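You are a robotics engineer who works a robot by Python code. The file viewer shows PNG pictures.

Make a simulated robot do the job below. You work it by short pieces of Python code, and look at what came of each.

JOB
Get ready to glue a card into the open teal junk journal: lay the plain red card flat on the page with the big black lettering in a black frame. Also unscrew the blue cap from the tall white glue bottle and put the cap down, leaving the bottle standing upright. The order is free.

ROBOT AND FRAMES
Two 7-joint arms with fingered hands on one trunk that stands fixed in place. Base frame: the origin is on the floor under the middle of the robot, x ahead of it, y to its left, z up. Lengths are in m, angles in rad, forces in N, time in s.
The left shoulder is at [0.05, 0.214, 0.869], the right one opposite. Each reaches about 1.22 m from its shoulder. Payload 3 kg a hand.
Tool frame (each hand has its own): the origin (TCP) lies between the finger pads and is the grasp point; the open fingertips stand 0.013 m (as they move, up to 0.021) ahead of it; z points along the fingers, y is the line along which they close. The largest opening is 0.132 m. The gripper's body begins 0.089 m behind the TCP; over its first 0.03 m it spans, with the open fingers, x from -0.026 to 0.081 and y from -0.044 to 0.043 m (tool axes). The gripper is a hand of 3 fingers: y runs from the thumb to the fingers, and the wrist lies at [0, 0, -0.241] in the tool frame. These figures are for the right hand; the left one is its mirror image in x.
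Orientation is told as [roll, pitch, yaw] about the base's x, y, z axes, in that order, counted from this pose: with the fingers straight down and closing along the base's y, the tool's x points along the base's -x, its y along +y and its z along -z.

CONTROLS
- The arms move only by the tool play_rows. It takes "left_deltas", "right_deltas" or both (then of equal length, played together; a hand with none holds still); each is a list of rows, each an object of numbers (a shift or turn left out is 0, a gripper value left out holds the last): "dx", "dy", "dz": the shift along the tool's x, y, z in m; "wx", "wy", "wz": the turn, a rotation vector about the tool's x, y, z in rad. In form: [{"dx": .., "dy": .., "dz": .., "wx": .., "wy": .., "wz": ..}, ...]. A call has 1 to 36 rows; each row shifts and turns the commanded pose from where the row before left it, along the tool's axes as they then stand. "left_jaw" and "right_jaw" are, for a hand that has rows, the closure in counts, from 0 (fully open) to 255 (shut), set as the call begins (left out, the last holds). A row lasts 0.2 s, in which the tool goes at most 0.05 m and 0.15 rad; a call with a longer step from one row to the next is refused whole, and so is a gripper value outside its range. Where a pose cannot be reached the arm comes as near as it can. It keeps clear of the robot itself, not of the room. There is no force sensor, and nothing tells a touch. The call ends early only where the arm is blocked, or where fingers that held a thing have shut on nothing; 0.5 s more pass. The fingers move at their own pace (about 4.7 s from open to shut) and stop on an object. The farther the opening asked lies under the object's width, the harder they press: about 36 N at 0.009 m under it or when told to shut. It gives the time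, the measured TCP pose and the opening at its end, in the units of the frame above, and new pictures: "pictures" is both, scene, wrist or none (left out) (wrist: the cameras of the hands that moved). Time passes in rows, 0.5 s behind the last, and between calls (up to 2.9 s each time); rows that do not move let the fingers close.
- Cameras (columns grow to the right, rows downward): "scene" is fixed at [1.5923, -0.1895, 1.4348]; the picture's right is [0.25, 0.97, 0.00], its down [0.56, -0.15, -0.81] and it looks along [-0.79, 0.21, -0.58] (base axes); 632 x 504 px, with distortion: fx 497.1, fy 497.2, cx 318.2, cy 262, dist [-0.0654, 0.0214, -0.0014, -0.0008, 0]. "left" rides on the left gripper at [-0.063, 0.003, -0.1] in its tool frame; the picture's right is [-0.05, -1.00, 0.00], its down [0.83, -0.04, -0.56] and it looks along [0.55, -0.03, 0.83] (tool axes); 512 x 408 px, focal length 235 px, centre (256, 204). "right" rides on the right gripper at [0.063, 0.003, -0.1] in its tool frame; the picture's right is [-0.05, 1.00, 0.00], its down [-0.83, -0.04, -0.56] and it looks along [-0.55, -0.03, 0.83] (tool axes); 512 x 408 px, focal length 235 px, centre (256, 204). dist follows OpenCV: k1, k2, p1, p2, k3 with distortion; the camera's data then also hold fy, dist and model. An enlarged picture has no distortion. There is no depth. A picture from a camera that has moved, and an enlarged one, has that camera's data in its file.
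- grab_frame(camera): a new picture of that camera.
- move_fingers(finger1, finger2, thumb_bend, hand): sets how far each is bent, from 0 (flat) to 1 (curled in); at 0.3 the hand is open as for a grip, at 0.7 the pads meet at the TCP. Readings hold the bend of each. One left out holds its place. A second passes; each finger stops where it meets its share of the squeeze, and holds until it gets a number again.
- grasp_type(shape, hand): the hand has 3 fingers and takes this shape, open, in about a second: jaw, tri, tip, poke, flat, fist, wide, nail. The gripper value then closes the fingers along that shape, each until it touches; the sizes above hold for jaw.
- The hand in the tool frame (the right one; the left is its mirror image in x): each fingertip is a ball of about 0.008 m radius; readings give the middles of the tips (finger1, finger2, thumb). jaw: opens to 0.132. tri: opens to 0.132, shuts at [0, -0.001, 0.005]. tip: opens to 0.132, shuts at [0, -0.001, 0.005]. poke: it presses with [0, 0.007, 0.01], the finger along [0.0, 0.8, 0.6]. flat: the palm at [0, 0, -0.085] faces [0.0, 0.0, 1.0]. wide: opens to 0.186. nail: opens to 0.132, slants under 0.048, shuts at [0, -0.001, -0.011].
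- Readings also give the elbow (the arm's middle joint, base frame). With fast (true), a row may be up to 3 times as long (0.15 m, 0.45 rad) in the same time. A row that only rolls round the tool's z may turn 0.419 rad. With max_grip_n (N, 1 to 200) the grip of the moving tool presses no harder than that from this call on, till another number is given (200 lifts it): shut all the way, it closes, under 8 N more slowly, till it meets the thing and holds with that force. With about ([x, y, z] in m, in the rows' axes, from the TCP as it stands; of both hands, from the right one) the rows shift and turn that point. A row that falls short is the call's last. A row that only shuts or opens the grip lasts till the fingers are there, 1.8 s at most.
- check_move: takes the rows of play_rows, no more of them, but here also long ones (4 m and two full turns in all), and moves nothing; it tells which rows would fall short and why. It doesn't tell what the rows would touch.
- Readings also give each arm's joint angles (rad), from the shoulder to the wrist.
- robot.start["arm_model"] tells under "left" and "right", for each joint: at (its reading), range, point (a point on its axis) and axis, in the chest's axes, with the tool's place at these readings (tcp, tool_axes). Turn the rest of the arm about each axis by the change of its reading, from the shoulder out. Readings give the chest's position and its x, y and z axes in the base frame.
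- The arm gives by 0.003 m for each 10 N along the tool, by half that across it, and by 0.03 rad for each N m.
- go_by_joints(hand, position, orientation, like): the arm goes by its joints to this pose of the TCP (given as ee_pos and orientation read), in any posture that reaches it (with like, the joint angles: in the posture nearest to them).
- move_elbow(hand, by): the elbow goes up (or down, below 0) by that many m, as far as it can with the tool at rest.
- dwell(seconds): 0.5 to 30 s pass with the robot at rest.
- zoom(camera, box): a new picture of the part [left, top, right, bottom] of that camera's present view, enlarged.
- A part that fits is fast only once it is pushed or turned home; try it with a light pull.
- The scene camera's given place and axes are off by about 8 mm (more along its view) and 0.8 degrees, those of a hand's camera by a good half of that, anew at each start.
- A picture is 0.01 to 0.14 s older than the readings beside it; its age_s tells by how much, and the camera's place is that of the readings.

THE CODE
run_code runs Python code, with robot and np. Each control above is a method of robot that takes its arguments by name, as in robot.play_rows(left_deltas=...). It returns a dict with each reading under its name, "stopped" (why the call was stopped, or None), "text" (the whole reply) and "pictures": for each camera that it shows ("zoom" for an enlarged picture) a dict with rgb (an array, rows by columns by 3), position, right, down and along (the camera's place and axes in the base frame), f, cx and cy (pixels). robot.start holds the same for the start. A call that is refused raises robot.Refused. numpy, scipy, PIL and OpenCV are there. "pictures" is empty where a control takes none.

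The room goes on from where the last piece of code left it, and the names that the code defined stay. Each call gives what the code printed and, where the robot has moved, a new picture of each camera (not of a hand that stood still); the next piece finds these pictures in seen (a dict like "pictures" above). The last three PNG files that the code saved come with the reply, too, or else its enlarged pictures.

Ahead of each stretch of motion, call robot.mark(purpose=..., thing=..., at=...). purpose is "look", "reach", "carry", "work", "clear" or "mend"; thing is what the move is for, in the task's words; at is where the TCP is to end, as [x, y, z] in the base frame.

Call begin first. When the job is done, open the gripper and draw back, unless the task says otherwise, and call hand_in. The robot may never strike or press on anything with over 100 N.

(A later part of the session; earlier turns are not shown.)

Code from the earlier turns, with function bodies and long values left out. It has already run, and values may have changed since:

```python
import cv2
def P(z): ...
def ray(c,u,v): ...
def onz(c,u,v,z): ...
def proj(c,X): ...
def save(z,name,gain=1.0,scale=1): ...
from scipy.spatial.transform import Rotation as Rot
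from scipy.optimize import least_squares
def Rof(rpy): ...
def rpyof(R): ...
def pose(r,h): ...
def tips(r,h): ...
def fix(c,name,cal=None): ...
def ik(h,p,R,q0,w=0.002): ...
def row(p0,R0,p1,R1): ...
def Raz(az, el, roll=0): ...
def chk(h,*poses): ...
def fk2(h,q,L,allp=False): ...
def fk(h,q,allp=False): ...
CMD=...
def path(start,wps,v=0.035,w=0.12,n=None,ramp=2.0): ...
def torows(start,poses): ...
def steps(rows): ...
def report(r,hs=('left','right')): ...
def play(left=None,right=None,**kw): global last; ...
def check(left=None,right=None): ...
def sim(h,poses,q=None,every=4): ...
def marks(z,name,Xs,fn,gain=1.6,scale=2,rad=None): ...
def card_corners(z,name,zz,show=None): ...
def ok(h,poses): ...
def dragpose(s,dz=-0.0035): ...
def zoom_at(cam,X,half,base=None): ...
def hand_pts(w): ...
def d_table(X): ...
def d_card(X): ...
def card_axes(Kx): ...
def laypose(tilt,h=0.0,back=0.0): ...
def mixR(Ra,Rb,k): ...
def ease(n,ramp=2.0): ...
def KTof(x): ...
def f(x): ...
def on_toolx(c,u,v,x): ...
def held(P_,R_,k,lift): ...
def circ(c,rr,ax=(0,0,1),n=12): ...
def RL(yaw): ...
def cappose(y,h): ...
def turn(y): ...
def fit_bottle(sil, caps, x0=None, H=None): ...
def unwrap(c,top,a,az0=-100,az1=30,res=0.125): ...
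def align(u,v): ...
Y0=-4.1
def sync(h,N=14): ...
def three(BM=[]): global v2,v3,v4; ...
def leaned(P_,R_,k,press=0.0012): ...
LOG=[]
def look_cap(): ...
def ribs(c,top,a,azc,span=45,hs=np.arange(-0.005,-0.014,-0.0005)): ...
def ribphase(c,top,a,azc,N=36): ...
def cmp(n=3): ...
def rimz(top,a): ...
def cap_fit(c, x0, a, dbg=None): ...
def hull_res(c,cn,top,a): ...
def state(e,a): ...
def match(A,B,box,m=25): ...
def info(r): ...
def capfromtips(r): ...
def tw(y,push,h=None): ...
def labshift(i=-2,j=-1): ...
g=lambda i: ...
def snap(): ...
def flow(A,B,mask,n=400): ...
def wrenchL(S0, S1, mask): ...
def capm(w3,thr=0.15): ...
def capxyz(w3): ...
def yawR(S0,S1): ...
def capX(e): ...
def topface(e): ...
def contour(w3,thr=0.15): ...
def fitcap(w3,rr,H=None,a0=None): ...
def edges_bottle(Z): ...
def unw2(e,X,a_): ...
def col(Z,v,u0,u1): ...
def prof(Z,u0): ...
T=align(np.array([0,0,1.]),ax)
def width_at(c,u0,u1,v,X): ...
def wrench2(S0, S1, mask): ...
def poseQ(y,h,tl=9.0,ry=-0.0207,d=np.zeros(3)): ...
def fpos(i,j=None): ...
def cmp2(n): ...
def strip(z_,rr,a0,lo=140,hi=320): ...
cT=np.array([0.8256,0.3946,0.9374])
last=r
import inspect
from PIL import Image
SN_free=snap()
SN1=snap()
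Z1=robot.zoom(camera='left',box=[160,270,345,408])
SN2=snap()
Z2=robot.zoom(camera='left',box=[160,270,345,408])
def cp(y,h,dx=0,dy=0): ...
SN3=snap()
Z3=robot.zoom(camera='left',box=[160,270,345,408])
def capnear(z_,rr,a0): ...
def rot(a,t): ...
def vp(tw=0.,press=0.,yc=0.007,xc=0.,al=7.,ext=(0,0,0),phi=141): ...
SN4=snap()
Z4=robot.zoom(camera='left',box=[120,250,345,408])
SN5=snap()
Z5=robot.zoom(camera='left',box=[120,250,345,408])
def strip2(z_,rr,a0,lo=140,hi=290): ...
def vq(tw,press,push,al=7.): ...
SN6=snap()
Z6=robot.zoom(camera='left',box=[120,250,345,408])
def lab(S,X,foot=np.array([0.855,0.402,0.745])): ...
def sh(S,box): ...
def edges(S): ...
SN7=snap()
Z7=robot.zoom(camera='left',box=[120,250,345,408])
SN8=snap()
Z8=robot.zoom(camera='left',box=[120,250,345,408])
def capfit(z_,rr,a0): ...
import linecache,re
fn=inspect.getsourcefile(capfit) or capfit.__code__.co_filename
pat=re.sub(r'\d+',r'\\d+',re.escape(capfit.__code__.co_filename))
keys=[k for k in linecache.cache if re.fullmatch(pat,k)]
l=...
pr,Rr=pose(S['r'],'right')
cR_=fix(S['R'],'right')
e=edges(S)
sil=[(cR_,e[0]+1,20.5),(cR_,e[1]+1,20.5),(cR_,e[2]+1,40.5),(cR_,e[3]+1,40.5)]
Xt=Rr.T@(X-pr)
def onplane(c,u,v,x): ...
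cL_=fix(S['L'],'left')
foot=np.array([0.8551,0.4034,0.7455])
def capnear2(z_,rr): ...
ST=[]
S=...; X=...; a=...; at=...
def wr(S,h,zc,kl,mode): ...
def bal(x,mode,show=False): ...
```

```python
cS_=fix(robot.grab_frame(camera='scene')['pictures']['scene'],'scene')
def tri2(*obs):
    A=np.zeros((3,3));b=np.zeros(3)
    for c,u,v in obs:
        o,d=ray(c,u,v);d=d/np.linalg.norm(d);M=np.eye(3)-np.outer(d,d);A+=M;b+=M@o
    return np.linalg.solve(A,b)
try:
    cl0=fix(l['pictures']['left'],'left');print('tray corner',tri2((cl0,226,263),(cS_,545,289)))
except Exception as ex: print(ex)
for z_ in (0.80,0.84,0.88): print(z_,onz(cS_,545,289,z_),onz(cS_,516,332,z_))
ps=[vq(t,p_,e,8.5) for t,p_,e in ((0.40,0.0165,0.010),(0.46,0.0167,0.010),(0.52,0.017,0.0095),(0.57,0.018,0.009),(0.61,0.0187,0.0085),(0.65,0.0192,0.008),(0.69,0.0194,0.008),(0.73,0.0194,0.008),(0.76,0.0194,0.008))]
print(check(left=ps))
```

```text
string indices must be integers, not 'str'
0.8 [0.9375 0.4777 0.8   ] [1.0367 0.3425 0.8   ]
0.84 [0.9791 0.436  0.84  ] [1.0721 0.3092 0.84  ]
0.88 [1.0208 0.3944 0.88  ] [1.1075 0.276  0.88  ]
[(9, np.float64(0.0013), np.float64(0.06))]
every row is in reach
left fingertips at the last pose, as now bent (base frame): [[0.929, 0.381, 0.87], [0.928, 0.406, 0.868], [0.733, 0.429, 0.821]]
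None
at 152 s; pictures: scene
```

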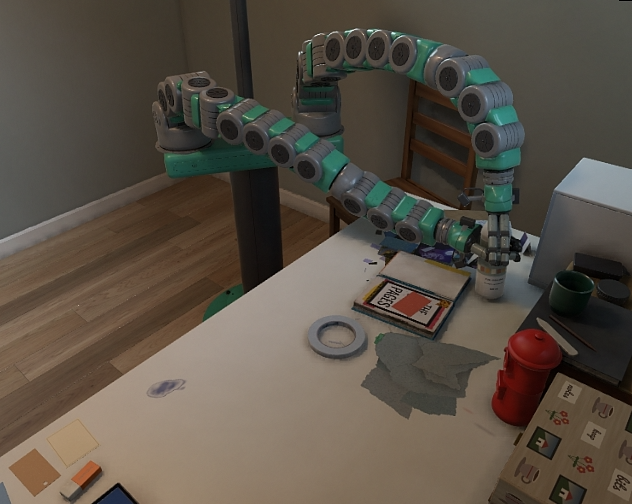

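```python
ps=[vq(t,p_,e,8.5) for t,p_,e in ((0.40,0.0165,0.010),(0.46,0.017,0.010),(0.52,0.018,0.0095),(0.57,0.0188,0.009),(0.61,0.0194,0.009),(0.65,0.0198,0.0085),(0.69,0.0201,0.0085),(0.72,0.0203,0.0085),(0.745,0.0203,0.0085))]
r=play(left=ps)
if r['stopped']: CMD.update({h:sync(h,10) for h in ('left','right')})
info(r);report(r,['right'])
SN9=snap()
Z9=robot.zoom(camera='left',box=[120,250,345,408])
Image.fromarray(np.vstack([strip2(Z,S['r'],capnear2(Z,S['r'])[1],170,320) for Z,S in ((Z6,SN6),(Z7,SN7),(Z9,SN9))])).save('a.png')
print(sh(SN9,(170,135,330,232)),edges(SN9))
w1=zoom_at('scene',cT-[0,0,0.08],80);marks(w1,'scene',[],'b.png',1.6)
```

```text
t 154.1 stopped stopped in row 6 (left hand): the arm was blocked; the commanded pose is now the measured one
left pos [0.8393 0.4111 0.8504] err mm [ 4.7 -2.2 20.3] rot err [ 0.023  0.029 -0.173] w 0.1859 bend [0.01, 0.01, 0.0]
  tips [[-0.0114, 0.1026, -0.0147], [0.012, 0.1035, -0.013], [-0.0004, -0.1019, -0.0162]] q [-0.227, 0.387, 0.319, 0.103, -0.218, 0.408, -0.717] elbow [0.5417, 0.309, 1.1887]
time_s: 154.1
left_ee_pos: [0.8393, 0.4111, 0.8504]
left_orientation: [0.218, 0.156, -1.912]
left_gripper_width: 0.1859
left_shape: wide
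left_bend: [0.01, 0.01, 0.0]
left_fingertips: [[-0.0114, 0.1026, -0.0147], [0.012, 0.1035, -0.013], [-0.0004, -0.1019, -0.0162]]
left_joint angles: [-0.227, 0.387, 0.319, 0.103, -0.218, 0.408, -0.717]
left_elbow: [0.5417, 0.309, 1.1887]
right_ee_pos: [0.8751, 0.4343, 0.8587]
right_orientation: [-1.974, -1.496, 2.627]
right_gripper_width: 0.0138
right_shape: jaw
right_bend: [0.74, 0.74, 0.66]
right_fingertips: [[0.0118, 0.0021, 0.0012], [-0.0123, 0.003, -0.0014], [0.0, -0.0083, -0.0009]]
right_joint angles: [-0.293, 0.581, -0.255, 0.075, 0.291, -0.169, -1.984]
right_elbow: [0.4938, 0.0936, 0.9443]
left joints allow a turn about the tool's z of: [2.443, -3.84]
chest position: [-0.0003, -0.0007, 0.9543]
chest axes: [[1.0, -0.0002, 0.0001], [0.0002, 1.0, 0.0], [-0.0001, 0.0, 1.0]]
stopped in row 6 (left hand): the arm was blocked; the commanded pose is now the measured one
left shift [ 0.004  -0.0023  0.0182  0.0211  0.0224 -0.1739] rms 0.0002287160823821345 tips 0.0006902770452912694
right shift [-0.0021  0.0033  0.0001 -0.015  -0.012  -0.001 ] rms 0.00025653355469685847 tips 0.0004918463302060454
TCP over cap -0.0885 axial N 7.0 err tool [ 0.7  1.  -1.9] twist Nm -0.03 tilt [ 0.007  0.    -0.   ]
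t 154.1 stopped stopped in row 6 (left hand): the arm was blocked; the commanded pose is now the measured one
right pos [0.8751 0.4343 0.8587] err mm [-0.8  0.4  1.1] rot err [-0.006 -0.006 -0.002] w 0.0138 bend [0.74, 0.74, 0.66]
  tips [[0.0118, 0.0021, 0.0012], [-0.0123, 0.003, -0.0014], [0.0, -0.0083, -0.0009]] q [-0.293, 0.581, -0.255, 0.075, 0.291, -0.169, -1.984] elbow [0.4938, 0.0936, 0.9443]
149.5 cap top tool mm [  1.1   6.4 -91.3] world [0.8216 0.4024 0.9393] res 0.79
azc 234.841749944116
151.1 cap top tool mm [ -0.2   7.  -91.8] world [0.8204 0.4043 0.9385] res 0.37
azc 244.4005144336562
154.1 cap top tool mm [ -0.    5.5 -91.5] world [0.821  0.4026 0.9398] res 0.46
azc 246.07974818950203
(-2.6, 2.6, 0.99) [56, 379, 64, 377]
at 154 s; pictures: scene, left, a.png, b.png
```

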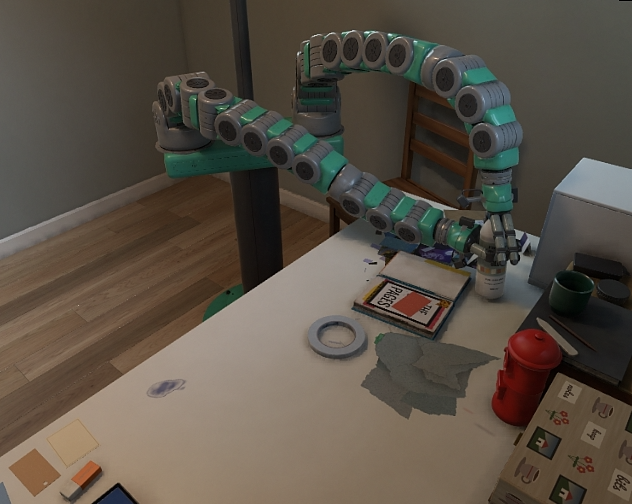

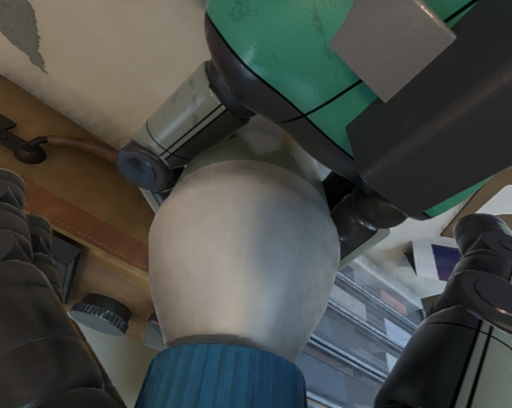

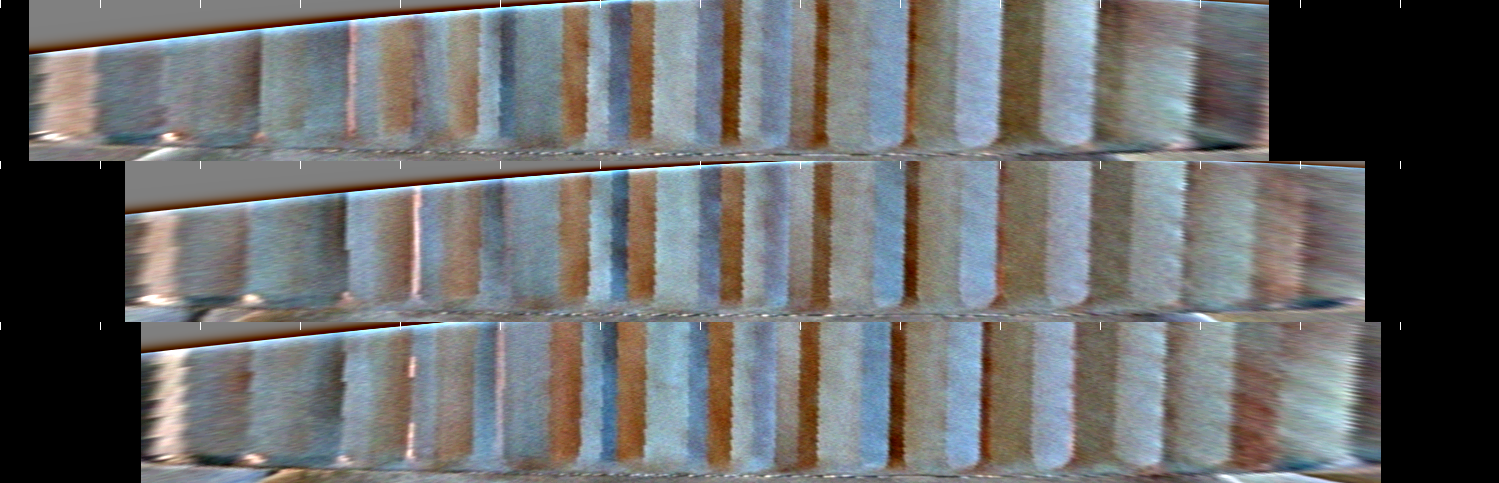

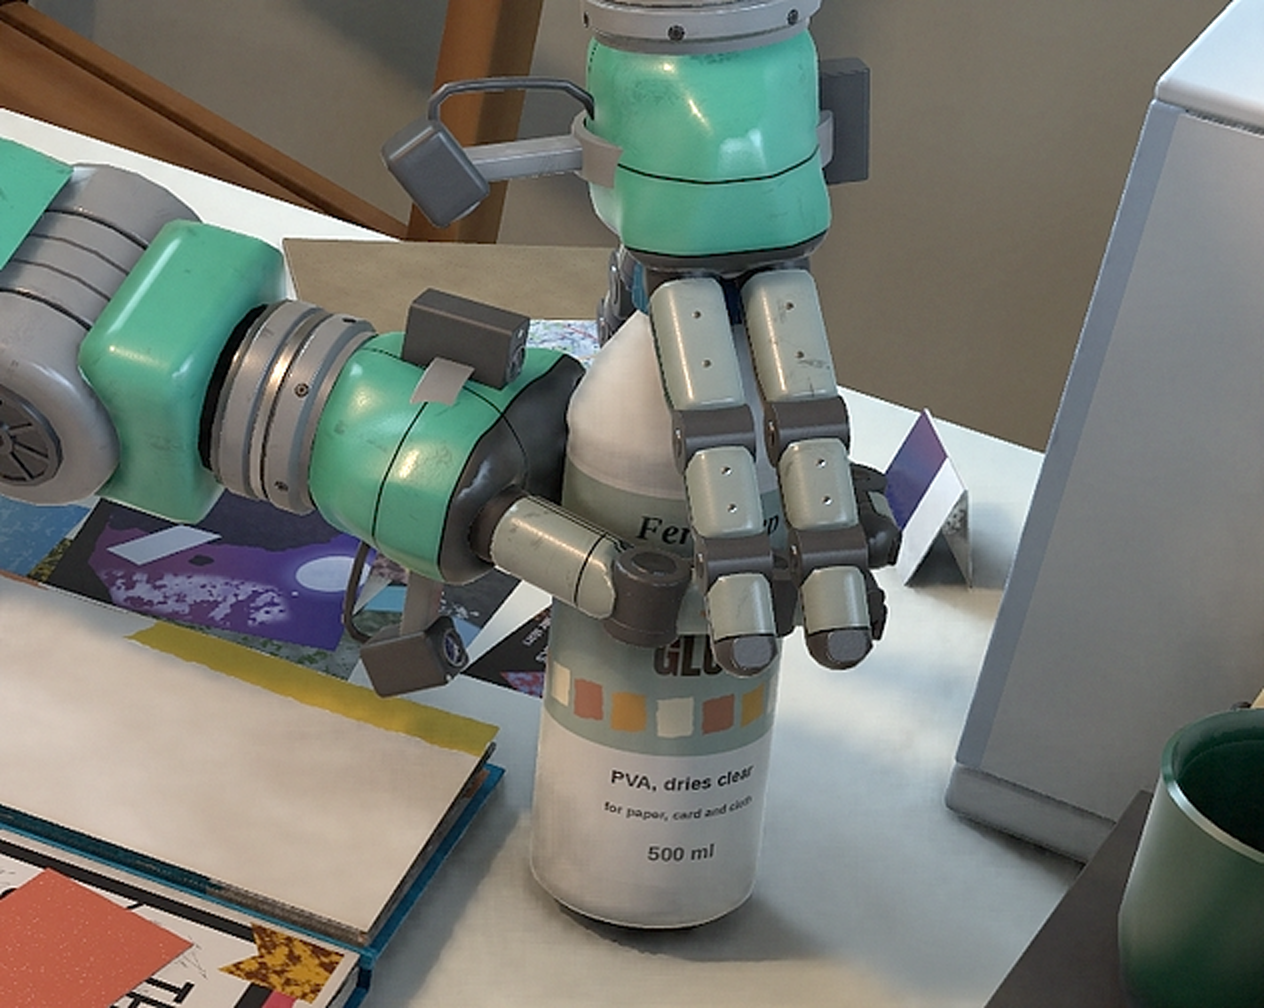

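```python
import io,contextlib
from scipy.ndimage import gaussian_filter1d as gf
def frame(a):
    e=np.array([1.,0,0]);e=e-a*(a@e);e/=np.linalg.norm(e);return e,np.cross(a,e)
def unwrap(c,X,a,rad,th,hs):
    e,g=frame(a);th=np.radians(th)
    Q=X+hs[:,None,None]*a+rad*(np.cos(th)[None,:,None]*e+np.sin(th)[None,:,None]*g)
    uv=proj(c,Q);return cv2.remap(np.ascontiguousarray(c['rgb']),uv[0].astype(np.float32)-.5,uv[1].astype(np.float32)-.5,cv2.INTER_CUBIC).astype(np.float32)
def subedges(im,rows,lo,hi,sl):
    g=cv2.GaussianBlur(im.astype(np.float32),(0,0),0.8);o=[]
    for v in rows:
        l0=int(lo+sl*v);d=np.abs(np.diff(g[v],axis=0)).sum(-1);i=l0+int(np.argmax(d[l0:l0+hi-lo]));o.append((i+1+0.5*(d[i-1]-d[i+1])/(d[i-1]-2*d[i]+d[i+1]-1e-9),v+.5))
    return o
ALL=((Z1,SN1),(Z2,SN2),(Z3,SN3),(Z4,SN4),(Z5,SN5),(Z6,SN6),(Z7,SN7),(Z8,SN8),(Z9,SN9))
th=np.arange(150,300,0.05);LB=[];RB=[];AZ=[]
for Z,S in ALL:
    X,a=capnear2(Z,S['r']);c=fix(S['R'],'right')
    pts=subedges(c['rgb'],range(4,100,3),40,62,0.36)+subedges(c['rgb'],range(4,100,3),374,392,-0.16)
    rays=[ray(c,u,v) for u,v in pts]
    def f(x):
        Y_=X+np.r_[x,0];return np.array([abs((Y_-o)@np.cross(d,a))/np.linalg.norm(np.cross(d,a))-0.0312 for o,d in rays])
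    s=least_squares(f,[0,0],loss='cauchy',f_scale=0.0001,x_scale=0.001);Xb=X+np.r_[s.x,0]
    U=unwrap(c,Xb,a,0.0312,th,np.arange(-0.1245,-0.1165,0.0005));U=U.mean(0);lb=gf((U[:,0]-U[:,2])/U.sum(1).clip(1),6,order=1);lb[np.abs(th-217)>42]=0;LB.append(lb)
    cl=fix(Z,'left');d=cl['position']-X;e,g=frame(a);azc=np.degrees(np.arctan2(d@g,d@e))%360;AZ.append(azc)
    V=unwrap(cl,X,a,0.017,th,np.arange(-0.0155,-0.012,0.0001)).mean(0);rb=np.linalg.norm(gf(V,4,axis=0,order=1),axis=1);rb=np.sqrt(rb);rb-=gf(rb,60);rb[np.abs(th-azc)>35]=0;RB.append(rb)
def xs(a,b,m=90):
    k=np.arange(-m,m+1);v=[np.dot(np.roll(a,i),b) for i in k];return k[int(np.argmax(v))]*0.05
for i,(Z,S) in enumerate(ALL):
    cb,bb=xs(RB[4],RB[i],75),xs(LB[4],LB[i])
    print(S['r']['time_s'],'azc %.1f cap %.2f bottle %.2f diff %.2f'%(AZ[i],cb,bb,cb-bb),np.corrcoef(np.roll(LB[4],int(round(bb/0.05))),LB[i])[0,1].round(2))
```

```text
140.8 azc 206.8 cap -1.95 bottle -2.00 diff 0.05 0.94
142.8 azc 217.2 cap -0.35 bottle -0.75 diff 0.40 0.91
143.9 azc 219.5 cap -0.35 bottle -0.70 diff 0.35 0.97
145.6 azc 206.5 cap -1.75 bottle -1.65 diff -0.10 0.95
147.8 azc 218.4 cap 0.00 bottle 0.00 diff 0.00 1.0
149.5 azc 234.5 cap 1.25 bottle 0.20 diff 1.05 0.97
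151.1 azc 244.0 cap 1.60 bottle 0.55 diff 1.05 0.97
152.5 azc 233.4 cap -1.20 bottle -1.95 diff 0.75 0.96
154.1 azc 245.8 cap 0.75 bottle -0.65 diff 1.40 0.97
at 154 s; pictures: none, as the robot has not moved
```

```python
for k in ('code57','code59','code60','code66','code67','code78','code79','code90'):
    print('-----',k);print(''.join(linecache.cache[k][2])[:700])
for e in LOG[:18]:
    r=e[0];p,R=pose(r,'left');Q=T.T@R;v=rpyof(Q);print(r['time_s'],np.round(v,3),round((v[2]-Y0)%(2*np.pi),3))
```

```text
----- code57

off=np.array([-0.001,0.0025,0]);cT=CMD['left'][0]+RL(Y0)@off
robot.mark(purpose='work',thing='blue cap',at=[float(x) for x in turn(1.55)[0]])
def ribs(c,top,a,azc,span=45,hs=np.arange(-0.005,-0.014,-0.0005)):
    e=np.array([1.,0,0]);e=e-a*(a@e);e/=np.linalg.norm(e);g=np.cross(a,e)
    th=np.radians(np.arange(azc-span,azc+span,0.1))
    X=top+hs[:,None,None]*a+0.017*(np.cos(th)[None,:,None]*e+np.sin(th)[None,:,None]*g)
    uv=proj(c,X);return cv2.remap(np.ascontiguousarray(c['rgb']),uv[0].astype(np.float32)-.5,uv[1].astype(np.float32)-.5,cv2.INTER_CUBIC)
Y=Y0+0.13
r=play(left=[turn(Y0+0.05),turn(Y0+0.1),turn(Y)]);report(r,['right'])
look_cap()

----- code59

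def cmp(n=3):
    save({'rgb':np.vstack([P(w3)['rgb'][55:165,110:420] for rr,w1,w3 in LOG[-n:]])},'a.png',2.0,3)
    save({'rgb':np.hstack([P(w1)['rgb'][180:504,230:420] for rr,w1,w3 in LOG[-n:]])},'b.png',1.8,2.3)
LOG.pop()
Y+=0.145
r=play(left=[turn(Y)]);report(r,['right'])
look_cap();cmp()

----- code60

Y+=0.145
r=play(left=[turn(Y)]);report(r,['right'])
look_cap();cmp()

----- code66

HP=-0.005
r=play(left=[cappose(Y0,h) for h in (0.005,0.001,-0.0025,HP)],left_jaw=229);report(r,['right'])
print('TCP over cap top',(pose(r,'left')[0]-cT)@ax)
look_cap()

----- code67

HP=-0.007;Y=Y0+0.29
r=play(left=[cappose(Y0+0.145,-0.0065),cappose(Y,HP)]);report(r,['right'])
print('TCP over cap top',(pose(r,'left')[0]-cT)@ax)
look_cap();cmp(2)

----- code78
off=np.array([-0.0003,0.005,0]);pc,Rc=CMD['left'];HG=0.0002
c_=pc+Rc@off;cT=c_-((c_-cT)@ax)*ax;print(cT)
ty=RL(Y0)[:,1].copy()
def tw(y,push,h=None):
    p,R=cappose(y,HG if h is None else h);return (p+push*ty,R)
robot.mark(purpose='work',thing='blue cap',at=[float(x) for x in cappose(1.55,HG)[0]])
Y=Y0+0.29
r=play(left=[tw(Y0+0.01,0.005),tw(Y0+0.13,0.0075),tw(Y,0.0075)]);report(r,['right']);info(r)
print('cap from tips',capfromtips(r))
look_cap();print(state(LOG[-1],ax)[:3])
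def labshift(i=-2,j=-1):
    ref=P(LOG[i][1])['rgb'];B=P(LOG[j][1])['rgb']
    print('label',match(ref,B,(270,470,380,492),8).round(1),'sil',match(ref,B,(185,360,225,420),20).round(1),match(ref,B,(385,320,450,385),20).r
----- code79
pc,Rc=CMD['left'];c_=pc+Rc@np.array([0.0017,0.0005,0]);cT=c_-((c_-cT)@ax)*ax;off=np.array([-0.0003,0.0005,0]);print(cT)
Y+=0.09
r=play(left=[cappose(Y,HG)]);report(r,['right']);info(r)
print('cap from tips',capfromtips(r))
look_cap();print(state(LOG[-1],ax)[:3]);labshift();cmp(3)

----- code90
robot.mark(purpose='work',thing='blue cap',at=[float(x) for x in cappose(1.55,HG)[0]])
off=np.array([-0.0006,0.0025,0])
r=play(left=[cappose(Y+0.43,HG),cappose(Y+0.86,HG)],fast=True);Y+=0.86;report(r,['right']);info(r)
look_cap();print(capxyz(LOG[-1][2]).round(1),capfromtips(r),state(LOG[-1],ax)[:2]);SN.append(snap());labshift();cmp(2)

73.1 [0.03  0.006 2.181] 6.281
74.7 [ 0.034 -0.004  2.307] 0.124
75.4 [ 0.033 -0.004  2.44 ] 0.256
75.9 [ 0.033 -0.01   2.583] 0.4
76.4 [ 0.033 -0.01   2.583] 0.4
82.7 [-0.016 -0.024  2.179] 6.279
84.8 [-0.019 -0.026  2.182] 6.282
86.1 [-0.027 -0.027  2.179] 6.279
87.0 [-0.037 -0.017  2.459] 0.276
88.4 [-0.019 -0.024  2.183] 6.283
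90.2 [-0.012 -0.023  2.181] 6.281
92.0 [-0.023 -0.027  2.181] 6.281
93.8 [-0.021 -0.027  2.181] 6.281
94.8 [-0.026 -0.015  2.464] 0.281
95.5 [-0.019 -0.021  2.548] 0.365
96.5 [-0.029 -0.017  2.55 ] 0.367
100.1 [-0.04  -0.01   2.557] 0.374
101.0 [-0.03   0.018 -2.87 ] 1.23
at 154 s; pictures: none, as the robot has not moved
```

```python
z=robot.zoom(camera='left',box=[60,300,195,408]);pl,Rl=pose(last,'left');c=fix(z,'left')
Rc_=np.array([c['right'],c['down'],c['along']]).T
c0=fix(SN7['L'],'left');p7,R7=pose(SN7['r'],'left');A7=np.array([c0['right'],c0['down'],c0['along']]).T
Rn=Rc_@A7.T@R7;pn=c['position']+Rc_@A7.T@(p7-c0['position'])
marks(z,'left',[pn+Rn@np.array([x,0.0316,-0.089]) for x in (-0.012,0.012)],'c.png',3.0,2,rad=[0.0105,0.0105])
save({'rgb':np.vstack([S['L']['rgb'][318:408,70:420] for S in (SN4,SN6,SN7,SN8)])},'a.png',3.0,3.5)
print((pn-pl)*1000)
```

```text
[1.0621 0.9486 0.7662]
at 154 s; pictures: c.png, a.png
```

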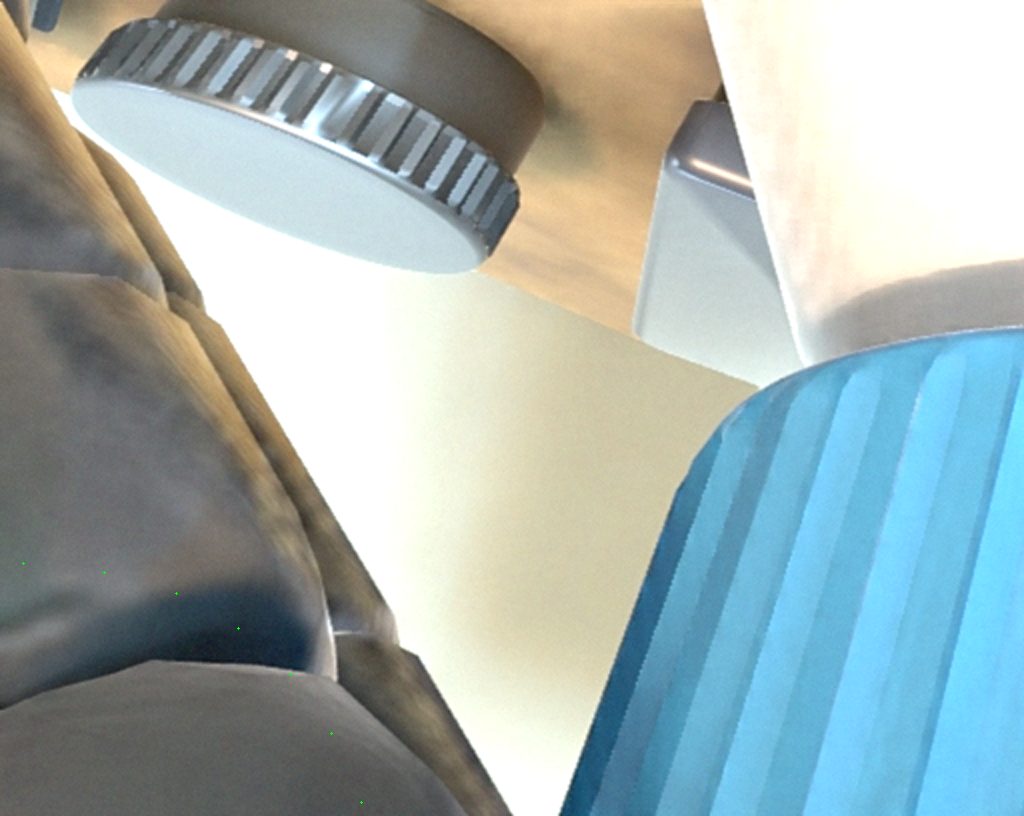

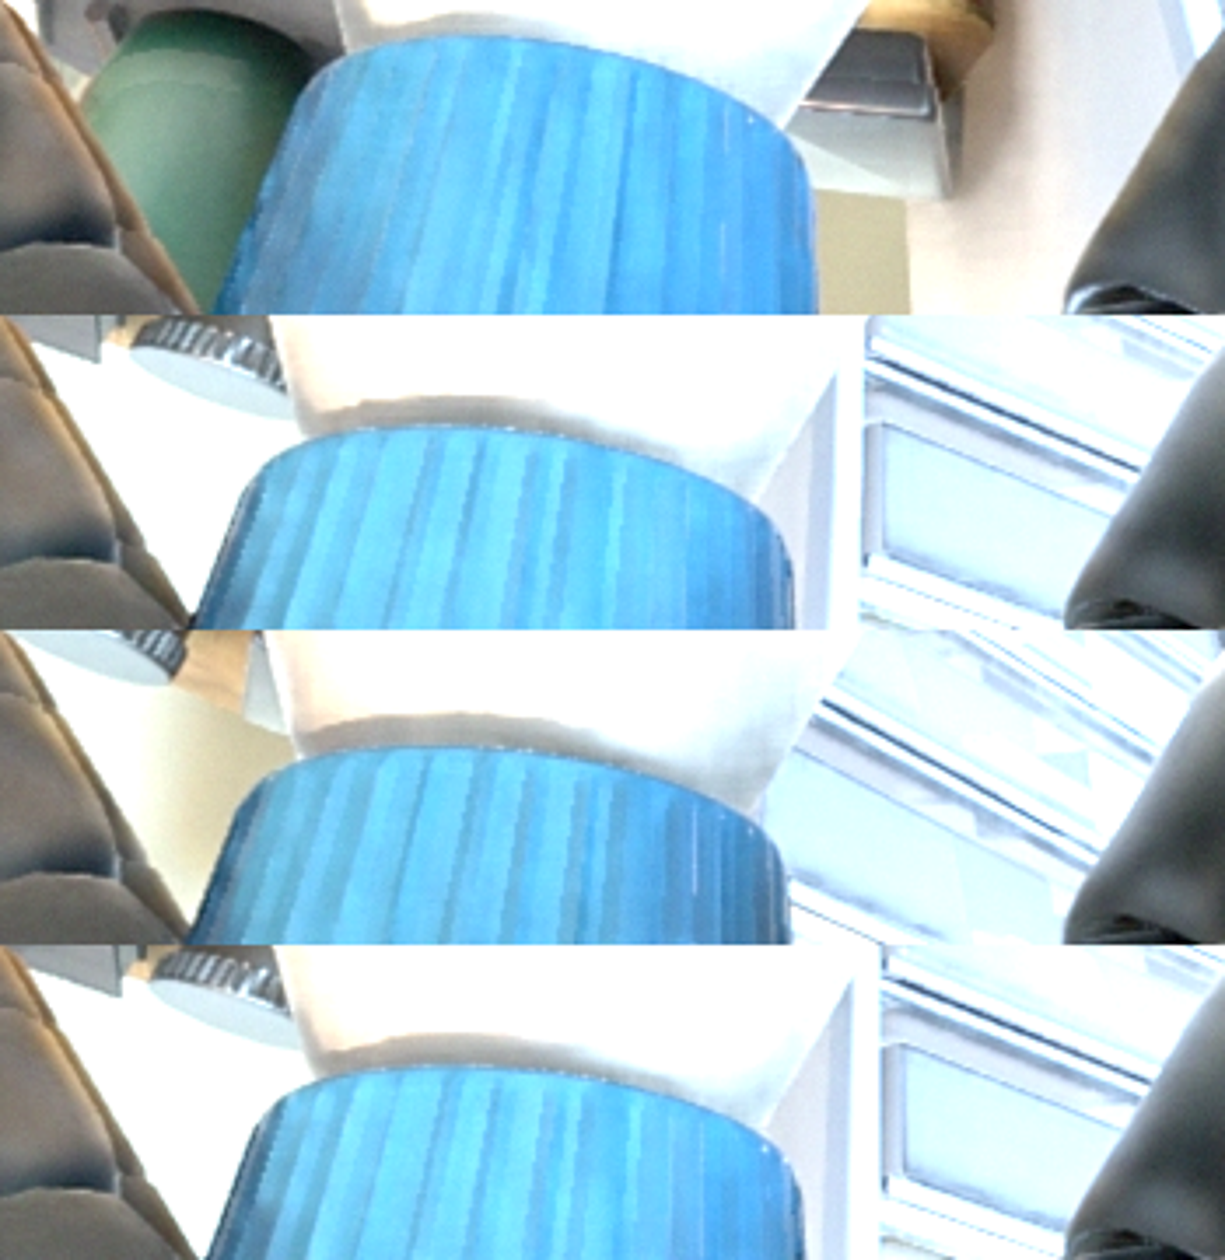

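```python
idx={e[0]['time_s']:i for i,e in enumerate(LOG)}
def crop(t):
    a=P(LOG[idx[t]][2])['rgb'][0:300].copy();cv2.putText(a,str(t),(200,280),0,1,(255,255,255),2);return a
ts=[107.5,108.6,109.7,110.6,111.5,116.7,118.6,119.7,124.6]
save({'rgb':np.vstack([np.hstack([crop(t) for t in ts[i:i+3]]) for i in (0,3,6)])},'a.png',2.4,1.2)
def crop2(t):
    a=P(LOG[idx[t]][1])['rgb'][140:330,190:470].copy();cv2.putText(a,str(t),(100,180),0,0.7,(255,0,0),2);return a
save({'rgb':np.vstack([np.hstack([crop2(t) for t in ts[i:i+3]]) for i in (0,3,6)])},'b.png',2.0,2)
```

```text
at 154 s; pictures: a.png, b.png
```

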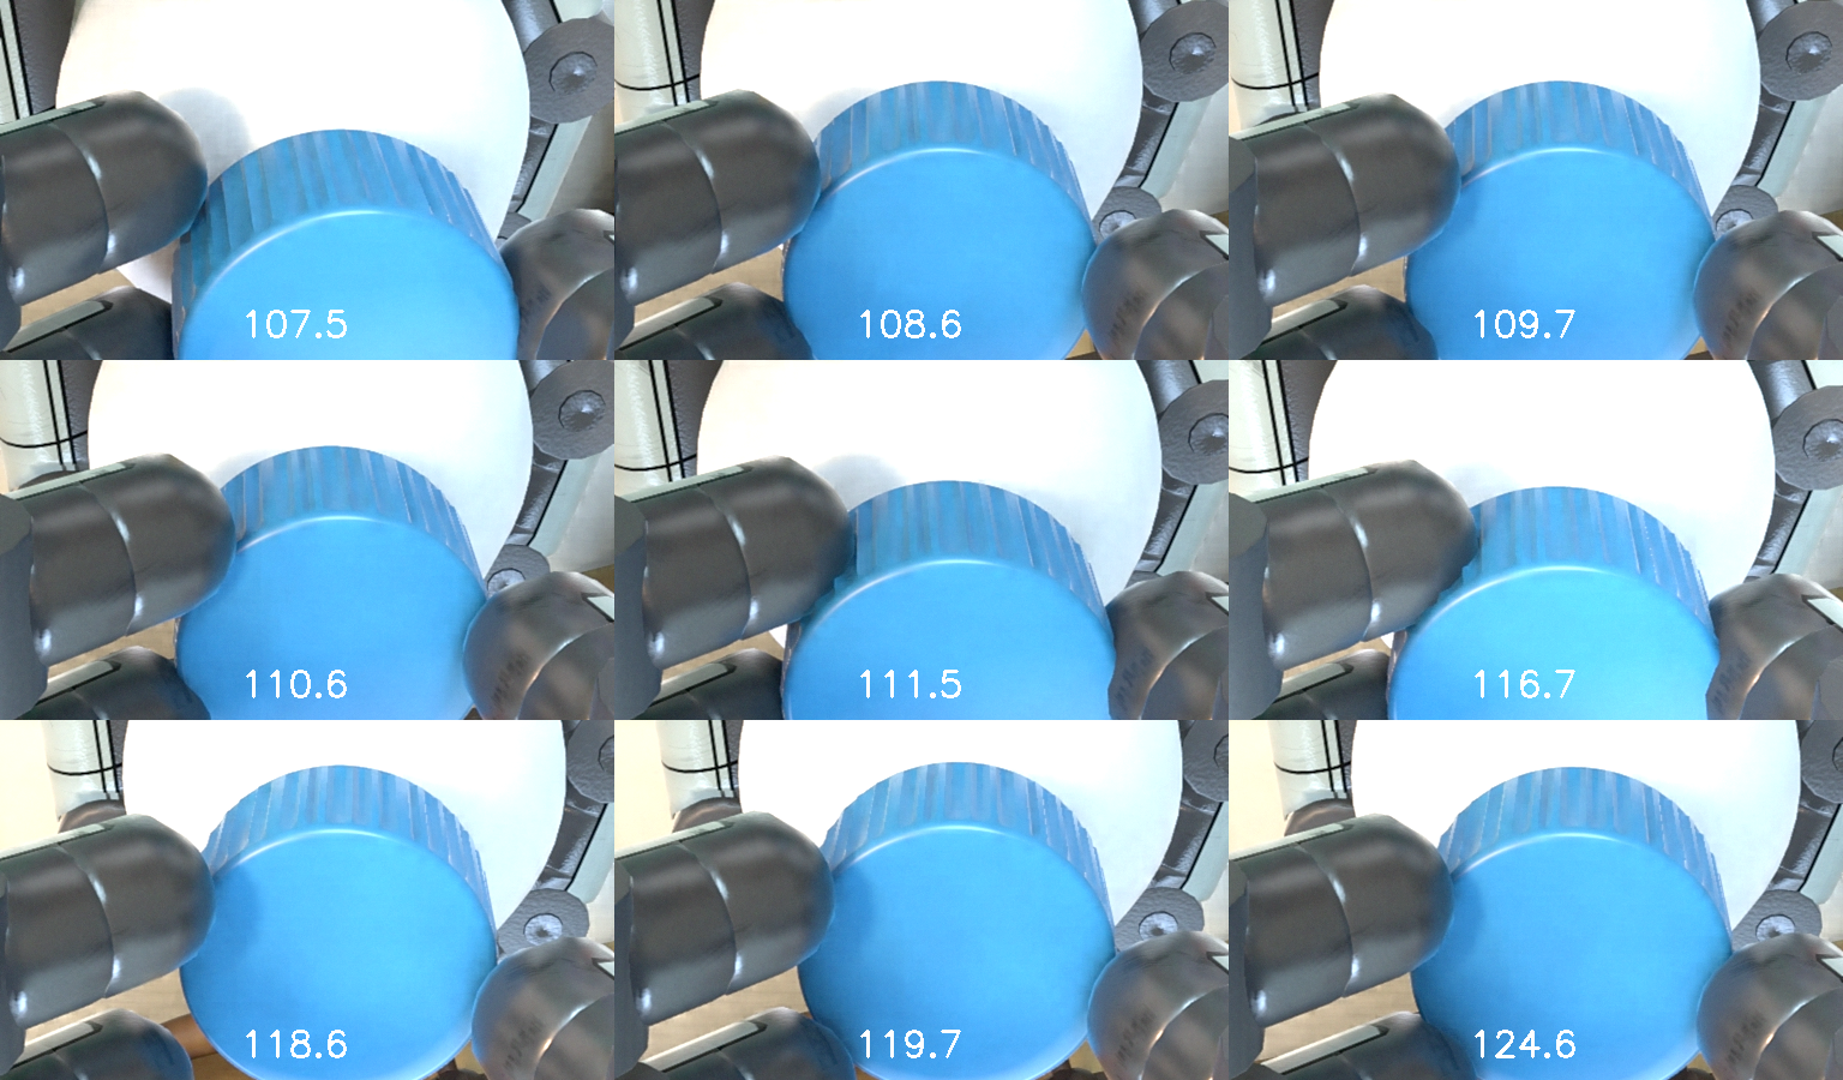

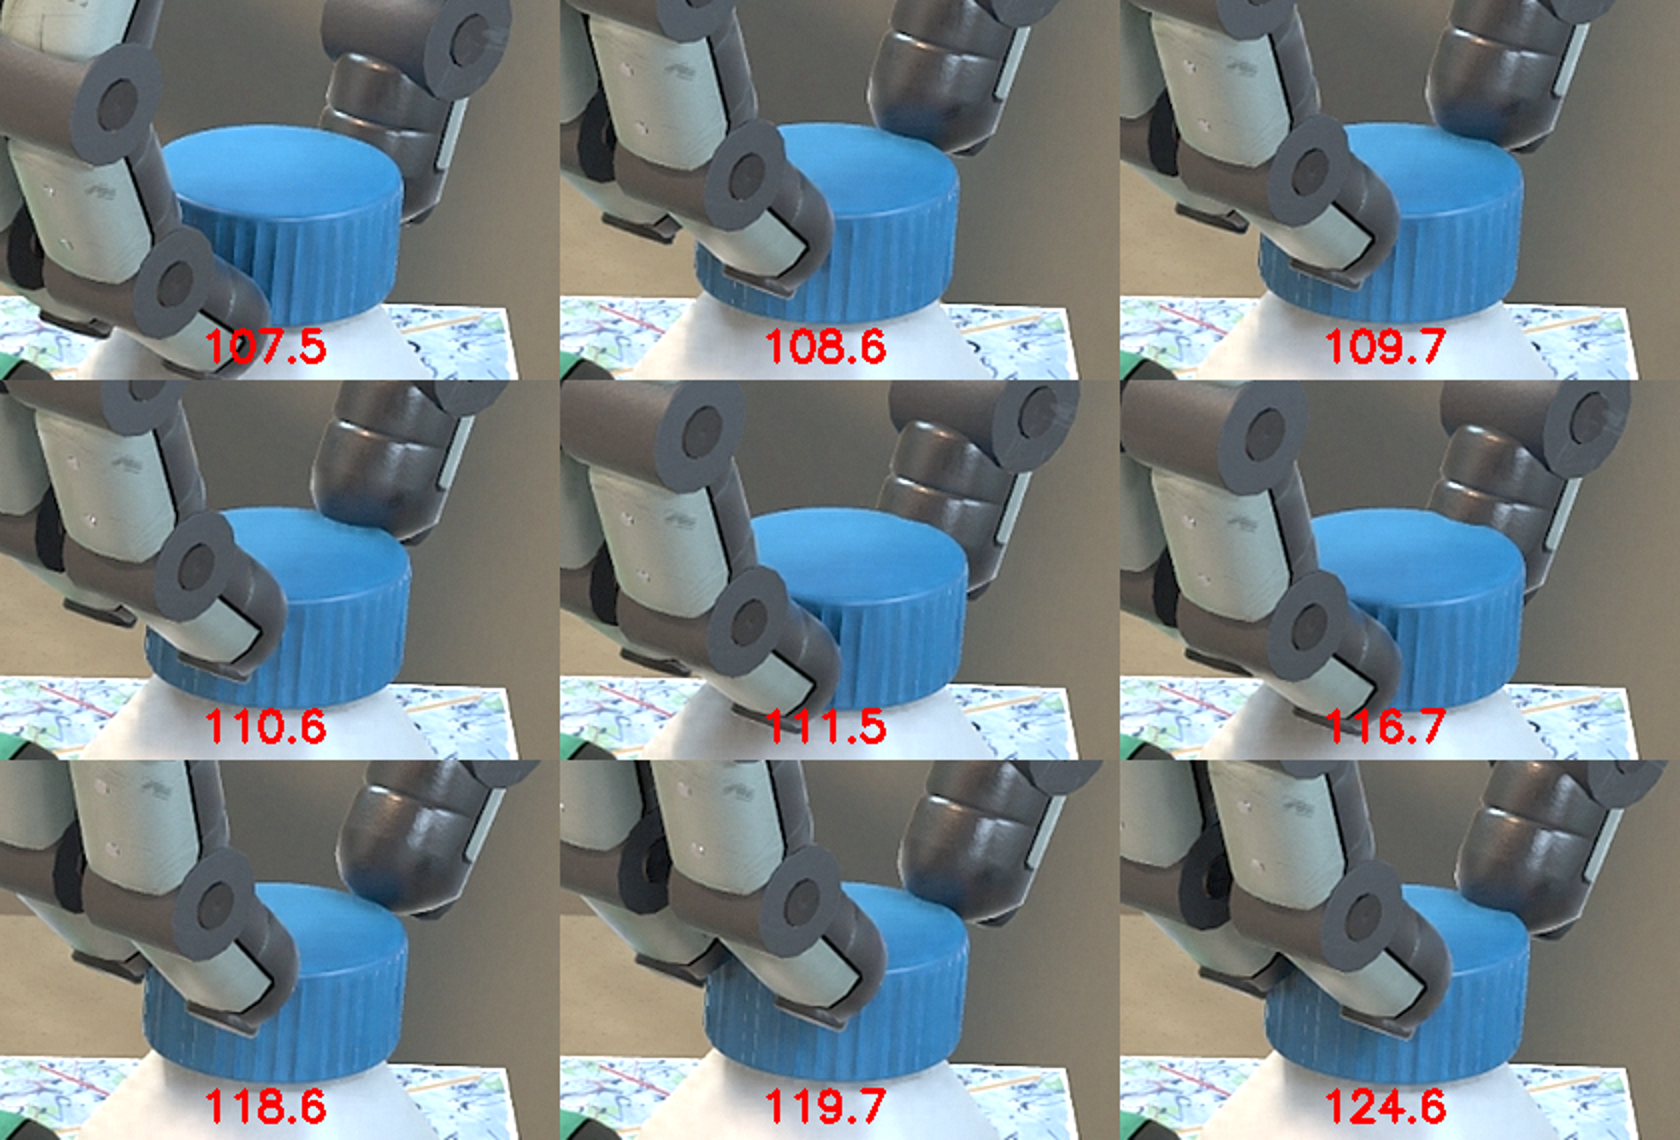

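```python
XC=np.array([0.8215,0.4020,0.9402]);aB=XC-foot;aB/=np.linalg.norm(aB)
def TB(): return rot(np.cross([0,0,1.],aB),np.arccos(aB[2]))
def hp(yaw,roll,ct,press=0.):
    R=TB()@Rof([0,0,yaw])@rot([1,0,0],np.radians(roll))
    return (XC-R@(np.array(ct)*0.001)-press*0.001*aB,R)
print('axis in tool',hp(0,7,(0,0,0))[1].T@aB)
pl,Rl=CMD['left'];yw=rpyof(TB().T@Rl)[2];print(yw,(Rl.T@(XC-pl)*1000).round(1))
tg=hp(yw-0.25,0,(0,1.5,8))
ps=path(CMD['left'],[(pl+0.012*aB+0.002*Rl[:,1],Rl),tg],v=0.022,w=0.08)
print(check(left=ps))
robot.mark(purpose='mend',thing='blue cap',at=list(map(float,tg[0])))
r=play(left=ps);report(r,['right'])
r=robot.grasp_type(shape='jaw',hand='left');last=r;report(r,['left'])
w3=robot.zoom(camera='left',box=[185,125,310,225]);X,a,res=capfit(w3,r,aB);pl,Rl=pose(r,'left');print((X*1000).round(1),res,pl+Rl@X)
w1=zoom_at('scene',cT-[0,0,0.08],80);marks(w1,'scene',[],'b.png',1.6)
```

```text
axis in tool [-0.     -0.1219 -0.9925]
-1.9319856405991231 [  0.3   7.9 -93.6]
[(7, np.float64(0.0206), np.float64(0.081))]
every row is in reach
left fingertips at the last pose, as now bent (base frame): [[0.893, 0.334, 0.974], [0.907, 0.353, 0.976], [0.734, 0.461, 0.95]]
None
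t 156.0 stopped None
left pos [0.8197 0.4022 0.9465] err mm [ 0.8 -0.6 -1.4] rot err [ 0.002 -0.005  0.002] w 0.1852 bend [0.03, 0.01, 0.0]
  tips [[-0.012, 0.101, -0.0125], [0.012, 0.1035, -0.013], [-0.0004, -0.1019, -0.0162]] q [-0.122, 0.38, 0.241, 0.04, -0.143, 0.541, -0.969] elbow [0.5322, 0.3146, 1.2344]
t 156.0 stopped None
right pos [0.8751 0.4345 0.8585] err mm [-0.8  0.6  0.9] rot err [-0.003  0.002  0.   ] w 0.0138 bend [0.74, 0.74, 0.66]
  tips [[0.0118, 0.0021, 0.0012], [-0.0113, 0.0022, -0.0016], [0.0, -0.0083, -0.0009]] q [-0.291, 0.581, -0.257, 0.075, 0.293, -0.168, -1.981] elbow [0.491, 0.0911, 0.9442]
t 156.9 stopped None
left pos [0.8198 0.4022 0.9463] err mm [ 0.9 -0.6 -1.6] rot err [ 0.001 -0.004  0.001] w 0.1309 bend [0.3, 0.29, 0.19]
  tips [[-0.0123, 0.0757, 0.0032], [0.012, 0.0748, 0.0046], [0.0001, -0.0755, 0.0027]] q [-0.122, 0.382, 0.241, 0.038, -0.141, 0.541, -0.969] elbow [0.536, 0.3138, 1.2381]
[0.9 2.9 6.1] 0.6294002461810122 [0.8237 0.4013 0.9407]
at 157 s; pictures: scene, left, b.png
```

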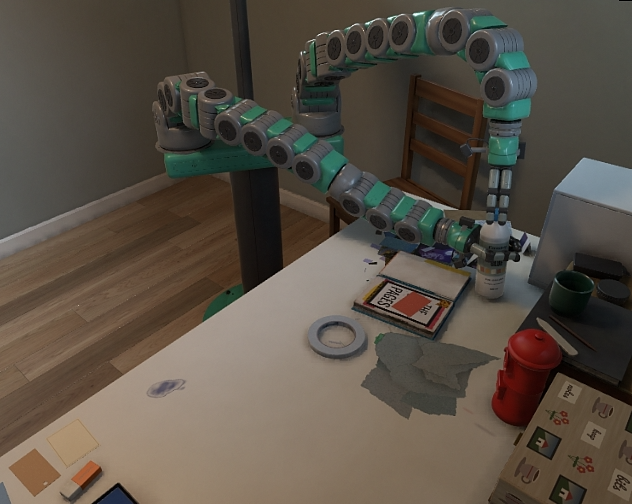

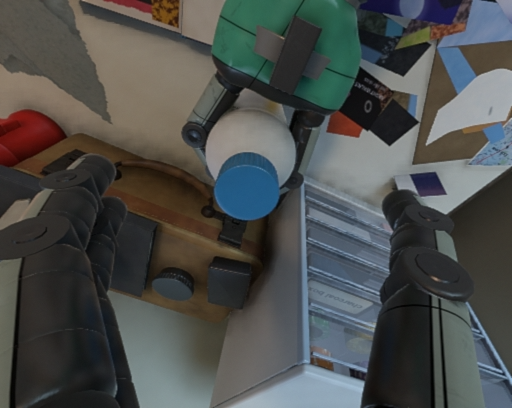

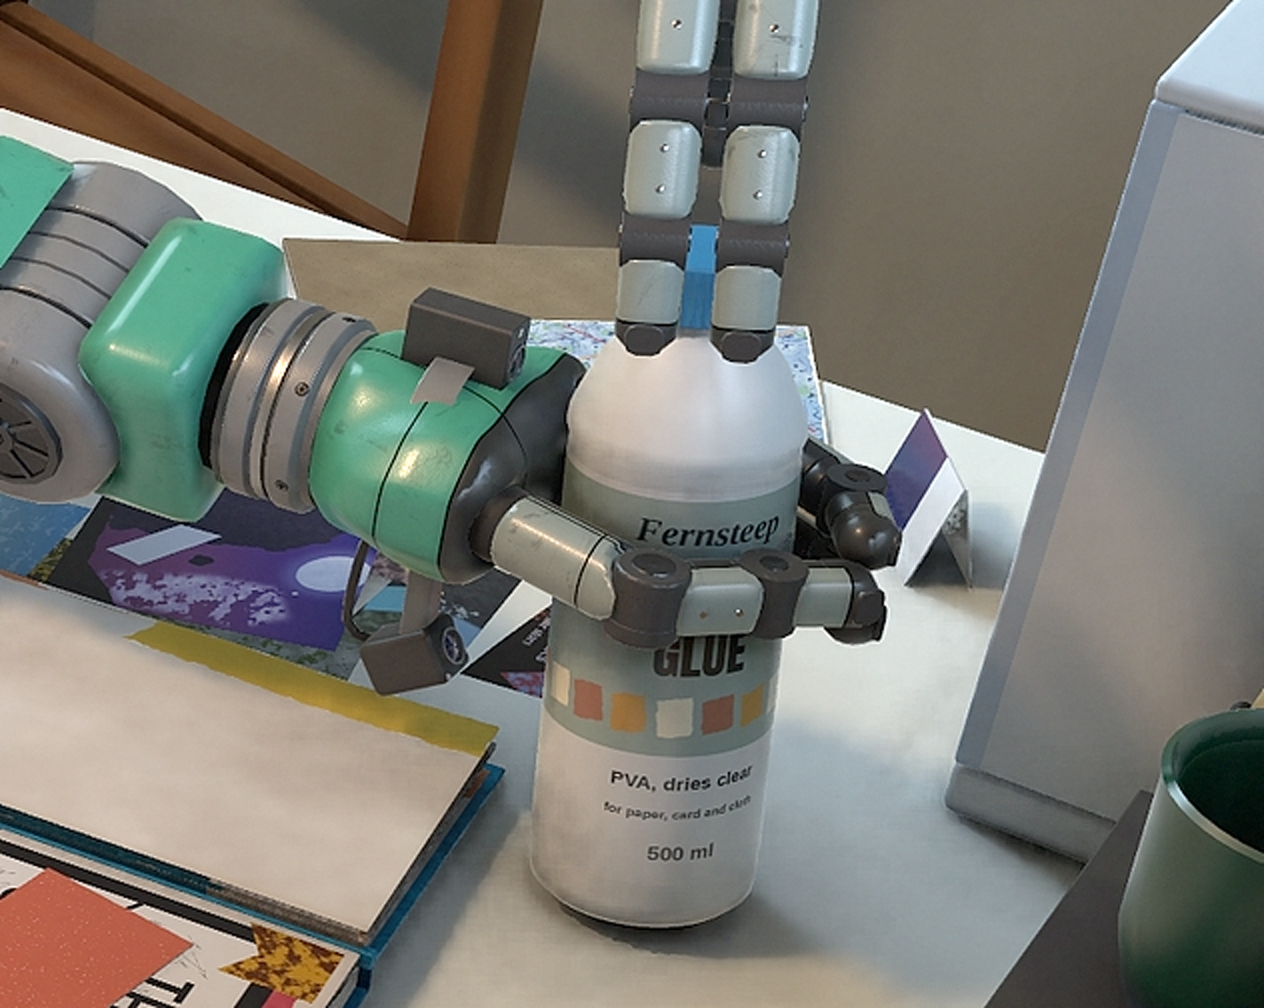

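```python
XC=np.array([0.8230,0.4016,0.9407]);aB=XC-foot;aB/=np.linalg.norm(aB)
Y=-3.80
tg=hp(Y,7,(-0.5,1.2,7.3))
ps=path(CMD['left'],[hp(-2.9,2,(0,1.5,9)),tg],n=15)
print(check(left=ps+[hp(Y,7,(-0.5,1.2,7.3),17),hp(Y+0.14,7,(-0.5,1.2,7.3),17),hp(Y+0.28,7,(-0.5,1.2,7.3),17)]))
robot.mark(purpose='reach',thing='blue cap',at=list(map(float,tg[0])))
r=play(left=ps,left_jaw=180)
def see(tag=''):
    global w1,w3
    r=last;S=snap();w3=robot.zoom(camera='left',box=[185,125,310,225]);w1=zoom_at('scene',np.array([0.823,0.4016,0.938]),26)
    S['w1']=w1;S['w3']=w3;SQ.append(S)
    c=fix(w3,'left');c0=fix(SN7['L'],'left');p7,R7=pose(SN7['r'],'left')
    X,a,res=capfit(w3,r,aB);t=np.array(r['left_fingertips'])-X;hh=t@a;rad=np.linalg.norm(t-hh[:,None]*a,axis=1)
    print('cap',(X*1000).round(1),'res %.2f'%res,'radial',(rad*1000).round(1),'above top',(hh*1000).round(1))
    p,R=pose(r,'left');Xw=p+R@X
    for h in ('left','right'):
        c_,F,m=wr(S,h,0,0.00055,1);print(h,'F on bottle',F.round(0),'axial',round(F@aB),'torque',round((m+np.cross(c_-Xw,F))@aB,2))
    marks(w1,'scene',[],'b.png',1.9,1.6);marks(w3,'left',[],'c.png',2.2,1.6)
SQ=[];see()
```

```text
[(18, np.float64(0.017), np.float64(0.14))]
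every row is in reach
left fingertips at the last pose, as now bent (base frame): [[0.79, 0.338, 0.91], [0.812, 0.329, 0.914], [0.852, 0.472, 0.943]]
None
t 160.3 stopped None
left pos [0.822  0.4021 0.9473] err mm [-0.4  0.6 -0.8] rot err [ 0.002  0.001 -0.002] w 0.0375 bend [0.59, 0.58, 0.59]
  tips [[-0.0122, 0.0272, 0.0049], [0.012, 0.0257, 0.0053], [0.0004, -0.0282, 0.005]] q [0.162, 0.328, 0.037, 0.15, -0.096, 0.433, -2.438] elbow [0.5145, 0.3145, 1.2712]
cap [2.7 0.9 6.6] res 0.34 radial [30.3 26.5 28.8] above top [-1.5 -1.7  5.2]
left F on bottle [ 0. -1.  3.] axial 2 torque 0.09
right F on bottle [ 2. -0. -2.] axial -2 torque -0.11
at 160 s; pictures: scene, left, b.png, c.png
```

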